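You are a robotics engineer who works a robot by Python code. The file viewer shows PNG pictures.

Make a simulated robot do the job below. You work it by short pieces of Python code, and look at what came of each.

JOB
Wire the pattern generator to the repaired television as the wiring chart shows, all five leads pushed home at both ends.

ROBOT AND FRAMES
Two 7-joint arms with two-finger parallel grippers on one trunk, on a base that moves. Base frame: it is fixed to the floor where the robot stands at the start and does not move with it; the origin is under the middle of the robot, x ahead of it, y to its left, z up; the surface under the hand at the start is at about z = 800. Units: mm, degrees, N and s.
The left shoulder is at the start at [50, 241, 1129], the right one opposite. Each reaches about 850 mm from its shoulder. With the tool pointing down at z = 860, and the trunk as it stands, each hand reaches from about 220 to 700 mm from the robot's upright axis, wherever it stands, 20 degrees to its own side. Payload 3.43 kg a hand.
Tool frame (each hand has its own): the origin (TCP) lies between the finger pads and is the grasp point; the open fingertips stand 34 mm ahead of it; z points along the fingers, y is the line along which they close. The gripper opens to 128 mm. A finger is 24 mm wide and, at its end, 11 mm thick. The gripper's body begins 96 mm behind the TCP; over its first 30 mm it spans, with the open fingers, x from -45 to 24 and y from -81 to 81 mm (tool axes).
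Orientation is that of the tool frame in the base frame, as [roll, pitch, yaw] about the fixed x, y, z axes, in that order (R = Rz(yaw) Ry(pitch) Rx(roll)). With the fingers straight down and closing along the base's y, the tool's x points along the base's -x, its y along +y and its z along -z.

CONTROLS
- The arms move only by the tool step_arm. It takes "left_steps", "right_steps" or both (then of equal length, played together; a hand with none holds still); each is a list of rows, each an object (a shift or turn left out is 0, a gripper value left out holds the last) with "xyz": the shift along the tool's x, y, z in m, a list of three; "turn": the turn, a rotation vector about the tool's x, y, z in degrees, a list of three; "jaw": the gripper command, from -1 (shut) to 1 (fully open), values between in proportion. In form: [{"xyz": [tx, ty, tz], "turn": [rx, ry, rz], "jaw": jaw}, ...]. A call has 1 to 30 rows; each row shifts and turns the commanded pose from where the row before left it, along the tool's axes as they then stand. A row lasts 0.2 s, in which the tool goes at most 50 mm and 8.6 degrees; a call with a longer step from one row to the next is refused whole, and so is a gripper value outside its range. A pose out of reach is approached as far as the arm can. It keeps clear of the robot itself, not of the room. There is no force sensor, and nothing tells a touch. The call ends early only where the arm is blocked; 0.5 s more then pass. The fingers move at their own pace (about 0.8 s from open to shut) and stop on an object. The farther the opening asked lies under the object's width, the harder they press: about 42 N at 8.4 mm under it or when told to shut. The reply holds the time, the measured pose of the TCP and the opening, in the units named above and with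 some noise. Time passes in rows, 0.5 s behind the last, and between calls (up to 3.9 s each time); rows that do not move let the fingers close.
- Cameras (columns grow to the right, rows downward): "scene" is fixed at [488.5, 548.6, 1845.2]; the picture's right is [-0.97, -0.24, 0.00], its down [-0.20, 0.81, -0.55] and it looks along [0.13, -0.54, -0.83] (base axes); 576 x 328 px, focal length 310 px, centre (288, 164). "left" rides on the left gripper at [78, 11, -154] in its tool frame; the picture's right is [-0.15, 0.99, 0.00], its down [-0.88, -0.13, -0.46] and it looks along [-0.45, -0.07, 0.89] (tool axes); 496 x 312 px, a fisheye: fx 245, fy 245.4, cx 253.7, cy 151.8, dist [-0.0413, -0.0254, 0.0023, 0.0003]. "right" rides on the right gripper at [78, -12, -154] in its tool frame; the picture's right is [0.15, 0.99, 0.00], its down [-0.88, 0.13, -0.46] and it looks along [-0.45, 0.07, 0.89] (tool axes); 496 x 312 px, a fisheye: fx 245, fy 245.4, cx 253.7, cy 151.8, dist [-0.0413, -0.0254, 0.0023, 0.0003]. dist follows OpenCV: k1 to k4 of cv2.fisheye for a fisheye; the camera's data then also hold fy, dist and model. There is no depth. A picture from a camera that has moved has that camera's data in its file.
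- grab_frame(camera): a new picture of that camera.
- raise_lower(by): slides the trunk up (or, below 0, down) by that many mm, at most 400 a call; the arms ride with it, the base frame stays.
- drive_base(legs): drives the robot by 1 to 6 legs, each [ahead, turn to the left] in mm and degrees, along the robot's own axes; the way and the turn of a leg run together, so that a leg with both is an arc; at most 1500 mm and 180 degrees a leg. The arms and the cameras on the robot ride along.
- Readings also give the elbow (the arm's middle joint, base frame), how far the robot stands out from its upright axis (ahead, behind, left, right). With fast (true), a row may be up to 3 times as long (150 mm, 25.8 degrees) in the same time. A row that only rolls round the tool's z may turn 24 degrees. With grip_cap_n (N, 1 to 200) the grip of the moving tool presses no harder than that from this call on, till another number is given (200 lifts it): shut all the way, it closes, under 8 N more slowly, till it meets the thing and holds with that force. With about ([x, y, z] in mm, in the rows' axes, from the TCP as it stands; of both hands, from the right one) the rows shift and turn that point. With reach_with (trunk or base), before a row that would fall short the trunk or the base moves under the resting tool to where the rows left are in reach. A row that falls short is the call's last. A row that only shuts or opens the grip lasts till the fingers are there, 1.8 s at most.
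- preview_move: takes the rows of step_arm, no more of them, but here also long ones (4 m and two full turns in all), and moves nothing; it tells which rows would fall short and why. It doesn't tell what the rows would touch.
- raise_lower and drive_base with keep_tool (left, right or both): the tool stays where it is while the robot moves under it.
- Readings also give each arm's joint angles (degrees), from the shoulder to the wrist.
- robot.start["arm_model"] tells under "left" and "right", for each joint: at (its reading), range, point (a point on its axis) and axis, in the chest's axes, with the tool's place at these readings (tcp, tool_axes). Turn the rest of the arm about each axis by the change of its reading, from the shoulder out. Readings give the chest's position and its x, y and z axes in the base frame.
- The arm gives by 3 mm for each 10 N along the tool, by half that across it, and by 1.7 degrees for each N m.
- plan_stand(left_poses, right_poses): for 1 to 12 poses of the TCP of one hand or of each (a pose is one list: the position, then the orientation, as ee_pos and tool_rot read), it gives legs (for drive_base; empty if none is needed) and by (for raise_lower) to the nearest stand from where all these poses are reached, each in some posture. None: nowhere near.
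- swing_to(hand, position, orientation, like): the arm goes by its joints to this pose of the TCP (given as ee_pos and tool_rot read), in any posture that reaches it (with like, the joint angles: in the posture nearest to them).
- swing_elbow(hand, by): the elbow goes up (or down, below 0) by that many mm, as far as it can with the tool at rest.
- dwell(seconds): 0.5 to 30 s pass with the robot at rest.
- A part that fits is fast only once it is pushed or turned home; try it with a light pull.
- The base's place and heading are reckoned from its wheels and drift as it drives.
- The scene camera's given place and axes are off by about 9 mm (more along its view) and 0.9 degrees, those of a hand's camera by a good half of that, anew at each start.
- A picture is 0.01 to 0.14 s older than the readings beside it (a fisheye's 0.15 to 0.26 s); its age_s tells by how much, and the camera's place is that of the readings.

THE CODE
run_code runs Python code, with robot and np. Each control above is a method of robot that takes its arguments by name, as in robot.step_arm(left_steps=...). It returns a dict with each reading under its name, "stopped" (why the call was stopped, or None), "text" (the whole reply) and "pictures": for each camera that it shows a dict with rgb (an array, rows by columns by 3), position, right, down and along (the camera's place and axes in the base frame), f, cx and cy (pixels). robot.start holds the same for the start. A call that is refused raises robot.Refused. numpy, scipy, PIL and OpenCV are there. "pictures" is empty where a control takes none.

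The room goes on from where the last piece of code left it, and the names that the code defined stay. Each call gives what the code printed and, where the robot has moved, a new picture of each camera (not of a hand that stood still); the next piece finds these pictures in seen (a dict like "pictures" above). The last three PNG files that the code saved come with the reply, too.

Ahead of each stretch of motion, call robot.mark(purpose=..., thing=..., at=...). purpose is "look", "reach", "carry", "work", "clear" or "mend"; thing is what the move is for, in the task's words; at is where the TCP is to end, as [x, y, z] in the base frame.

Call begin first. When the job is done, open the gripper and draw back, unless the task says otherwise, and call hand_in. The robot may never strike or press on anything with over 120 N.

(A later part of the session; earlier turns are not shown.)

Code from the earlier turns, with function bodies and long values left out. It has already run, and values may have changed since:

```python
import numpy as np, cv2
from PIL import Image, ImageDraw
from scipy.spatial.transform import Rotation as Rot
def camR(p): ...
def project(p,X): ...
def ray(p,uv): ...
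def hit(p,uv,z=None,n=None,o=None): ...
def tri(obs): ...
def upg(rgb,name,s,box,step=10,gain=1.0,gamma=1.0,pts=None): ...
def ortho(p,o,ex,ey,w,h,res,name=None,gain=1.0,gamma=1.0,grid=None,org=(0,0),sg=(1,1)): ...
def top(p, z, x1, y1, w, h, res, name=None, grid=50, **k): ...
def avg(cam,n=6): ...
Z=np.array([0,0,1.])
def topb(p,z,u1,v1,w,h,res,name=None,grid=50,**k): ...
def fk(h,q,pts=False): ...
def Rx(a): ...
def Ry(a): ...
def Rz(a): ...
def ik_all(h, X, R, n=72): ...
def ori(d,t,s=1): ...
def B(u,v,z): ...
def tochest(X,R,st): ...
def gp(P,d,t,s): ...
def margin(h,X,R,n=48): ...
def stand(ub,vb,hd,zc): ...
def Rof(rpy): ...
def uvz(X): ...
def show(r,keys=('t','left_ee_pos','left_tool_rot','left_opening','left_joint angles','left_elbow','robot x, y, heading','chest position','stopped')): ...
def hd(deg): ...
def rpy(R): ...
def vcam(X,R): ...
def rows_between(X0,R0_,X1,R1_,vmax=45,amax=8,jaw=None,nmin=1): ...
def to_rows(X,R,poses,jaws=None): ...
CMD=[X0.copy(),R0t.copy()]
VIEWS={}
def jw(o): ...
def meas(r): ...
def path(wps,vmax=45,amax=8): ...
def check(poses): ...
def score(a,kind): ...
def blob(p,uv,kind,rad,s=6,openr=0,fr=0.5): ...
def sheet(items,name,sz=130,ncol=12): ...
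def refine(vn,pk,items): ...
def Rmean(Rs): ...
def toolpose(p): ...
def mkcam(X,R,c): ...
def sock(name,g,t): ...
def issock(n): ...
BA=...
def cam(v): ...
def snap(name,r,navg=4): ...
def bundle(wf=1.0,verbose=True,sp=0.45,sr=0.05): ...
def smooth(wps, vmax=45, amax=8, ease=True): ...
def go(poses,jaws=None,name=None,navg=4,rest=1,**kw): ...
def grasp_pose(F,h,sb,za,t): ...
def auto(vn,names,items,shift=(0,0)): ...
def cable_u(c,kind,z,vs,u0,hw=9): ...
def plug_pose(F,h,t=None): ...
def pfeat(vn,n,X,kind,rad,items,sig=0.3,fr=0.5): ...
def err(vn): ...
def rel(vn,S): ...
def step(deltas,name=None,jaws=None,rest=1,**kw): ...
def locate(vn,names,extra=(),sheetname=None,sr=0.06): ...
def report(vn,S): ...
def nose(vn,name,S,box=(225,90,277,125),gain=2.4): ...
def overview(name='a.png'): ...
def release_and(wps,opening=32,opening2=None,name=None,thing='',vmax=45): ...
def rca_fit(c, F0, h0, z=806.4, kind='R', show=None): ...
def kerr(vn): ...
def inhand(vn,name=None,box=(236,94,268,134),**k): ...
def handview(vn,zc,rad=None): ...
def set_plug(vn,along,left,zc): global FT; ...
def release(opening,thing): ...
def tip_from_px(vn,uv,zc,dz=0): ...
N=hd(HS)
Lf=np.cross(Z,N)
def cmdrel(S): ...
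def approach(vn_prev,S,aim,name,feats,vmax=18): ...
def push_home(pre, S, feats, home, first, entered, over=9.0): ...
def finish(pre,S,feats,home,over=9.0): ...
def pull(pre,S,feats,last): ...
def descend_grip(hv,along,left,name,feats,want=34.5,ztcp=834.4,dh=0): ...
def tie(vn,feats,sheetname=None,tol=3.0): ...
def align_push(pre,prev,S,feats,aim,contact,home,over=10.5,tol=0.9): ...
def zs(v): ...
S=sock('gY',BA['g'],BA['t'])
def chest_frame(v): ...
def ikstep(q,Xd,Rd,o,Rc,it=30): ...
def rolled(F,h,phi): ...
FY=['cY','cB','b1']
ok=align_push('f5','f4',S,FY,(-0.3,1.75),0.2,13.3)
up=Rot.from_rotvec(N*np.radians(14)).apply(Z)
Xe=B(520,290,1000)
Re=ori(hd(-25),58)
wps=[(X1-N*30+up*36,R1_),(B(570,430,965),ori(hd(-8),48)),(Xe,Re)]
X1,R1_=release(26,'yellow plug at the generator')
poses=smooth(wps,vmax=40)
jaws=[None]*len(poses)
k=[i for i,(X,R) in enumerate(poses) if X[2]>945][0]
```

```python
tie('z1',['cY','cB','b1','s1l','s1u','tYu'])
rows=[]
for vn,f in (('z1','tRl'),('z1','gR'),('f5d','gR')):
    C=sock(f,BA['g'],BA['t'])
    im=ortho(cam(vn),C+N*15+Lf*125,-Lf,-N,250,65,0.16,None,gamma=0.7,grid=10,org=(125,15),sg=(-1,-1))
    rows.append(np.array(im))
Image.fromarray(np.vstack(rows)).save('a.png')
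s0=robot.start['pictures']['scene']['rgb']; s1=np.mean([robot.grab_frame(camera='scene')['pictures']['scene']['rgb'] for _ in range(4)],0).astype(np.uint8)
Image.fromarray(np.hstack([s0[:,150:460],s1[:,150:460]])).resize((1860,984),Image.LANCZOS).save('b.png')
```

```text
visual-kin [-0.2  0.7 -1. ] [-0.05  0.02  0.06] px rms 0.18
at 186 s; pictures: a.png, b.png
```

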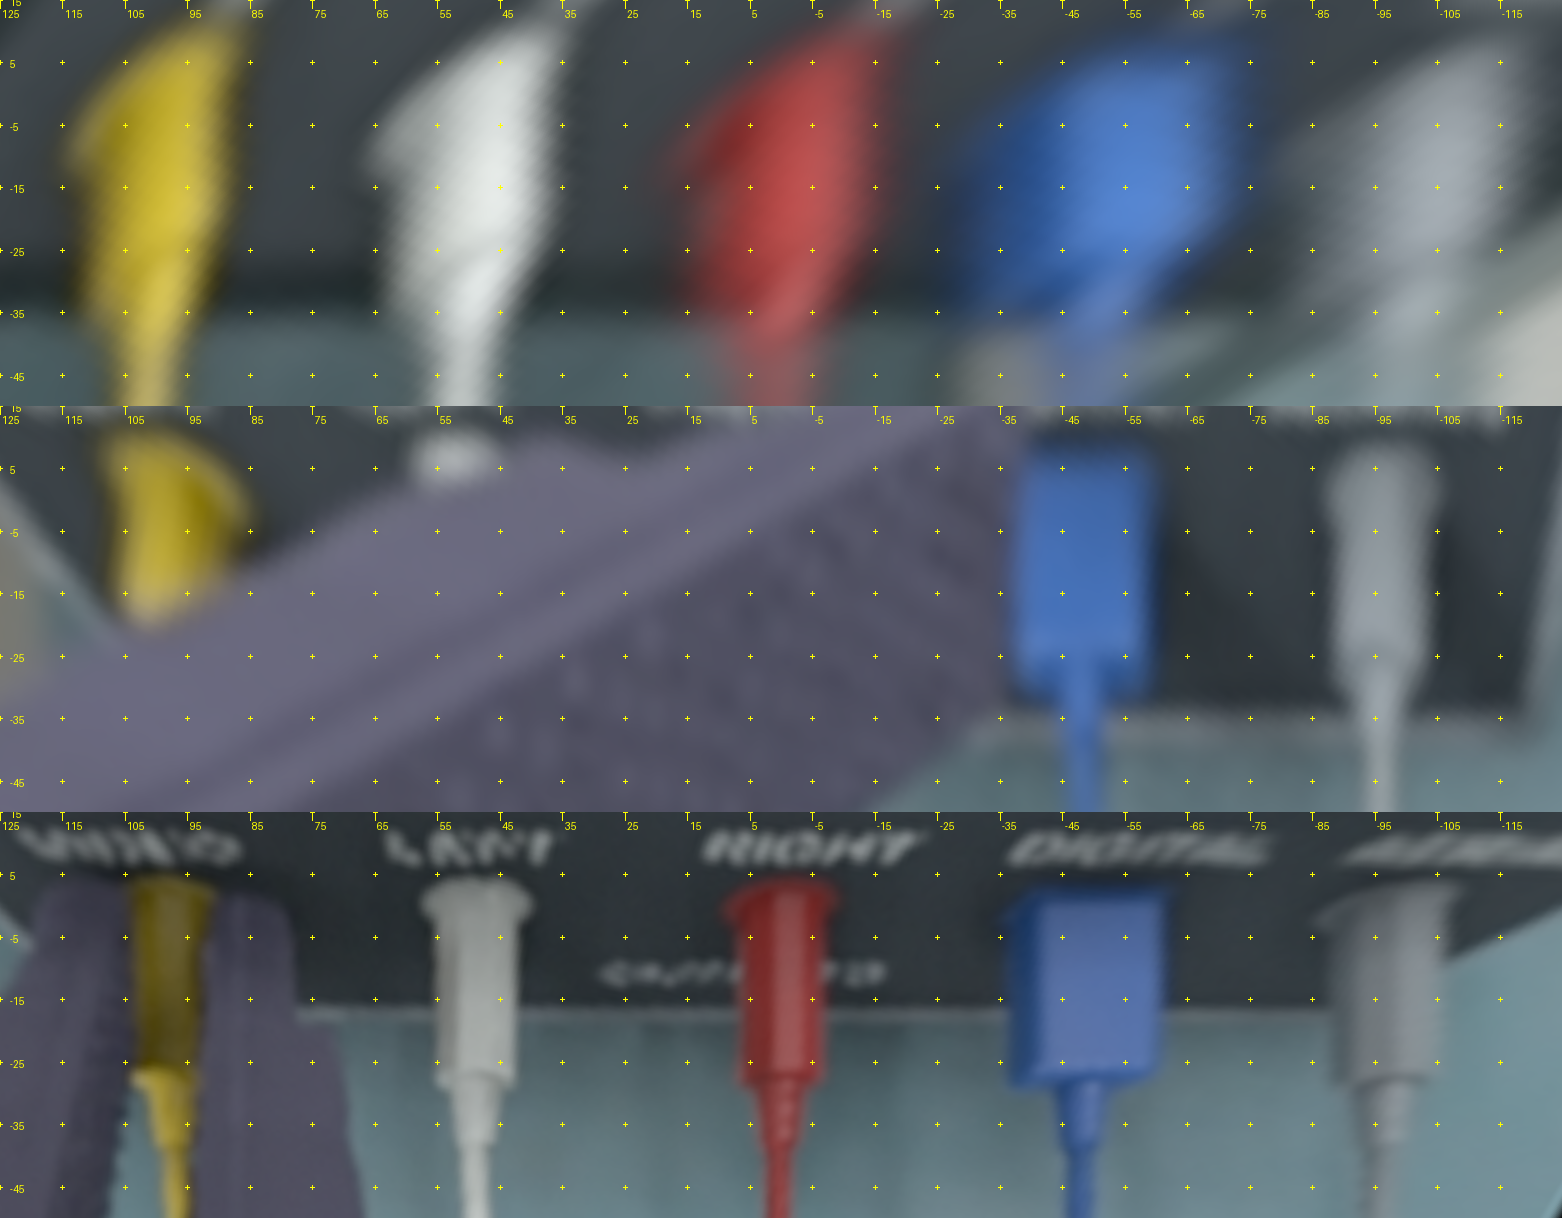

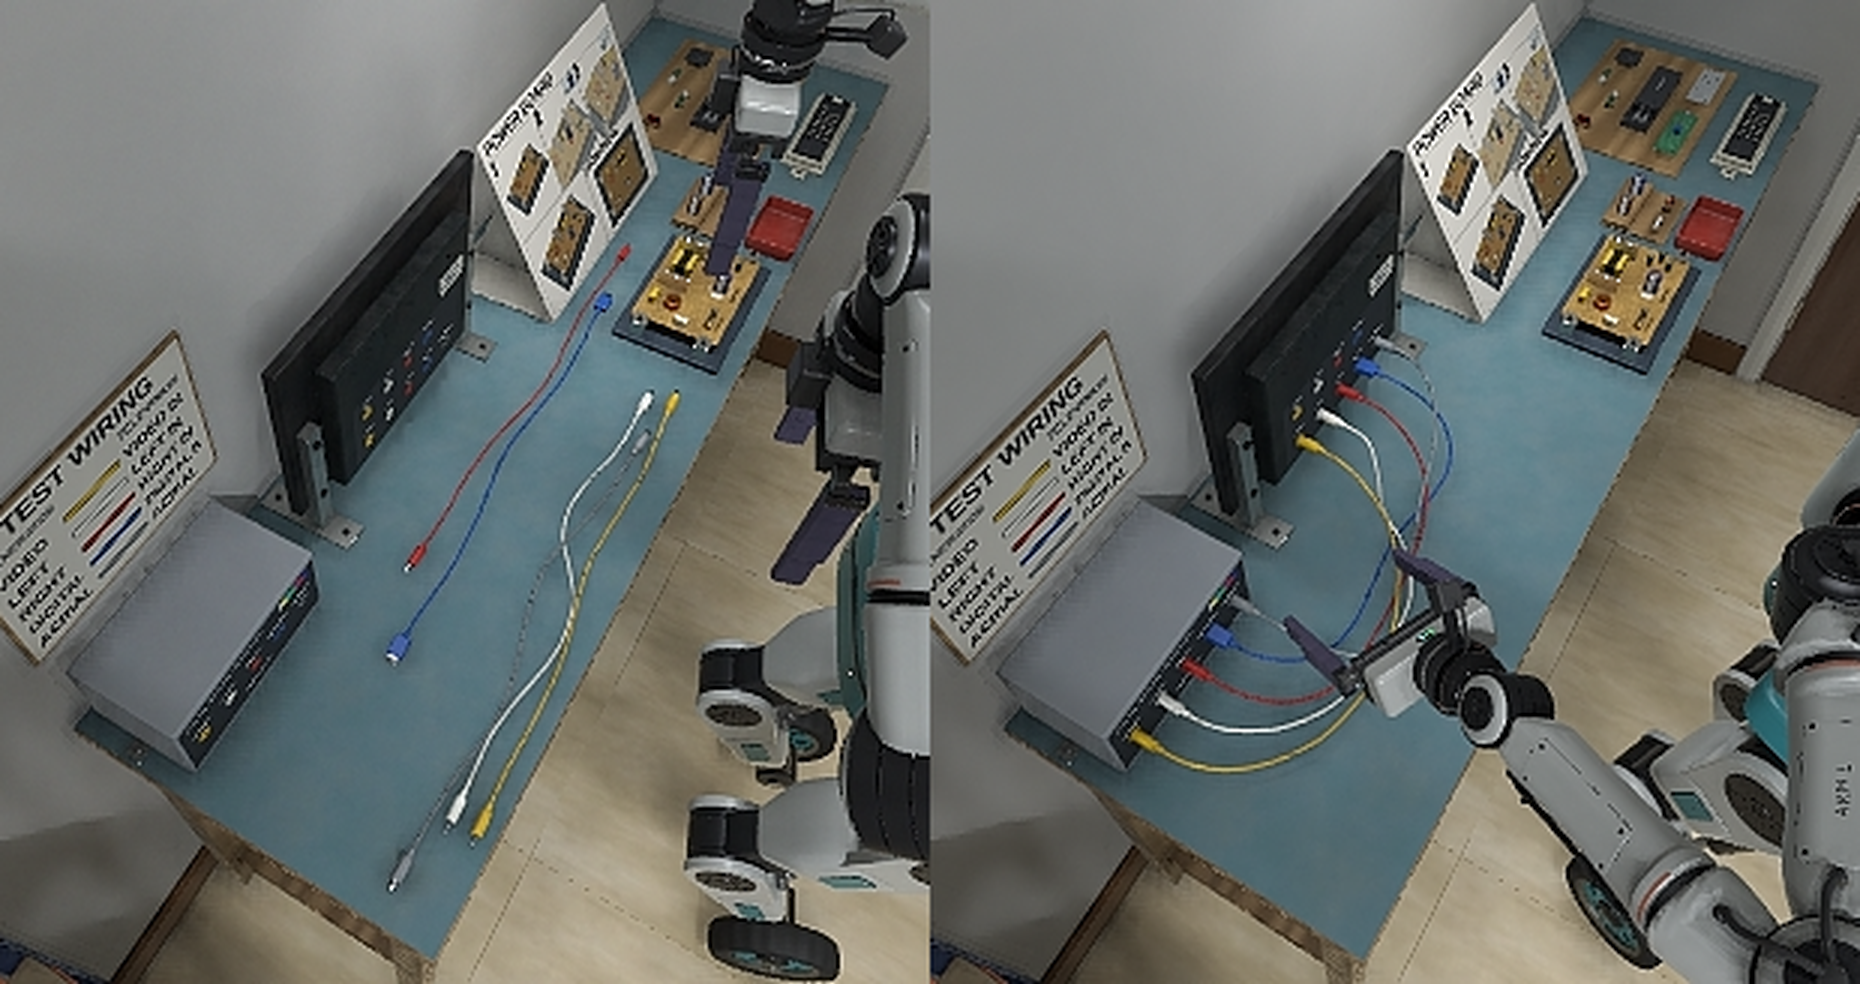

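Request:
hand_in()

```text
Handed in.
```

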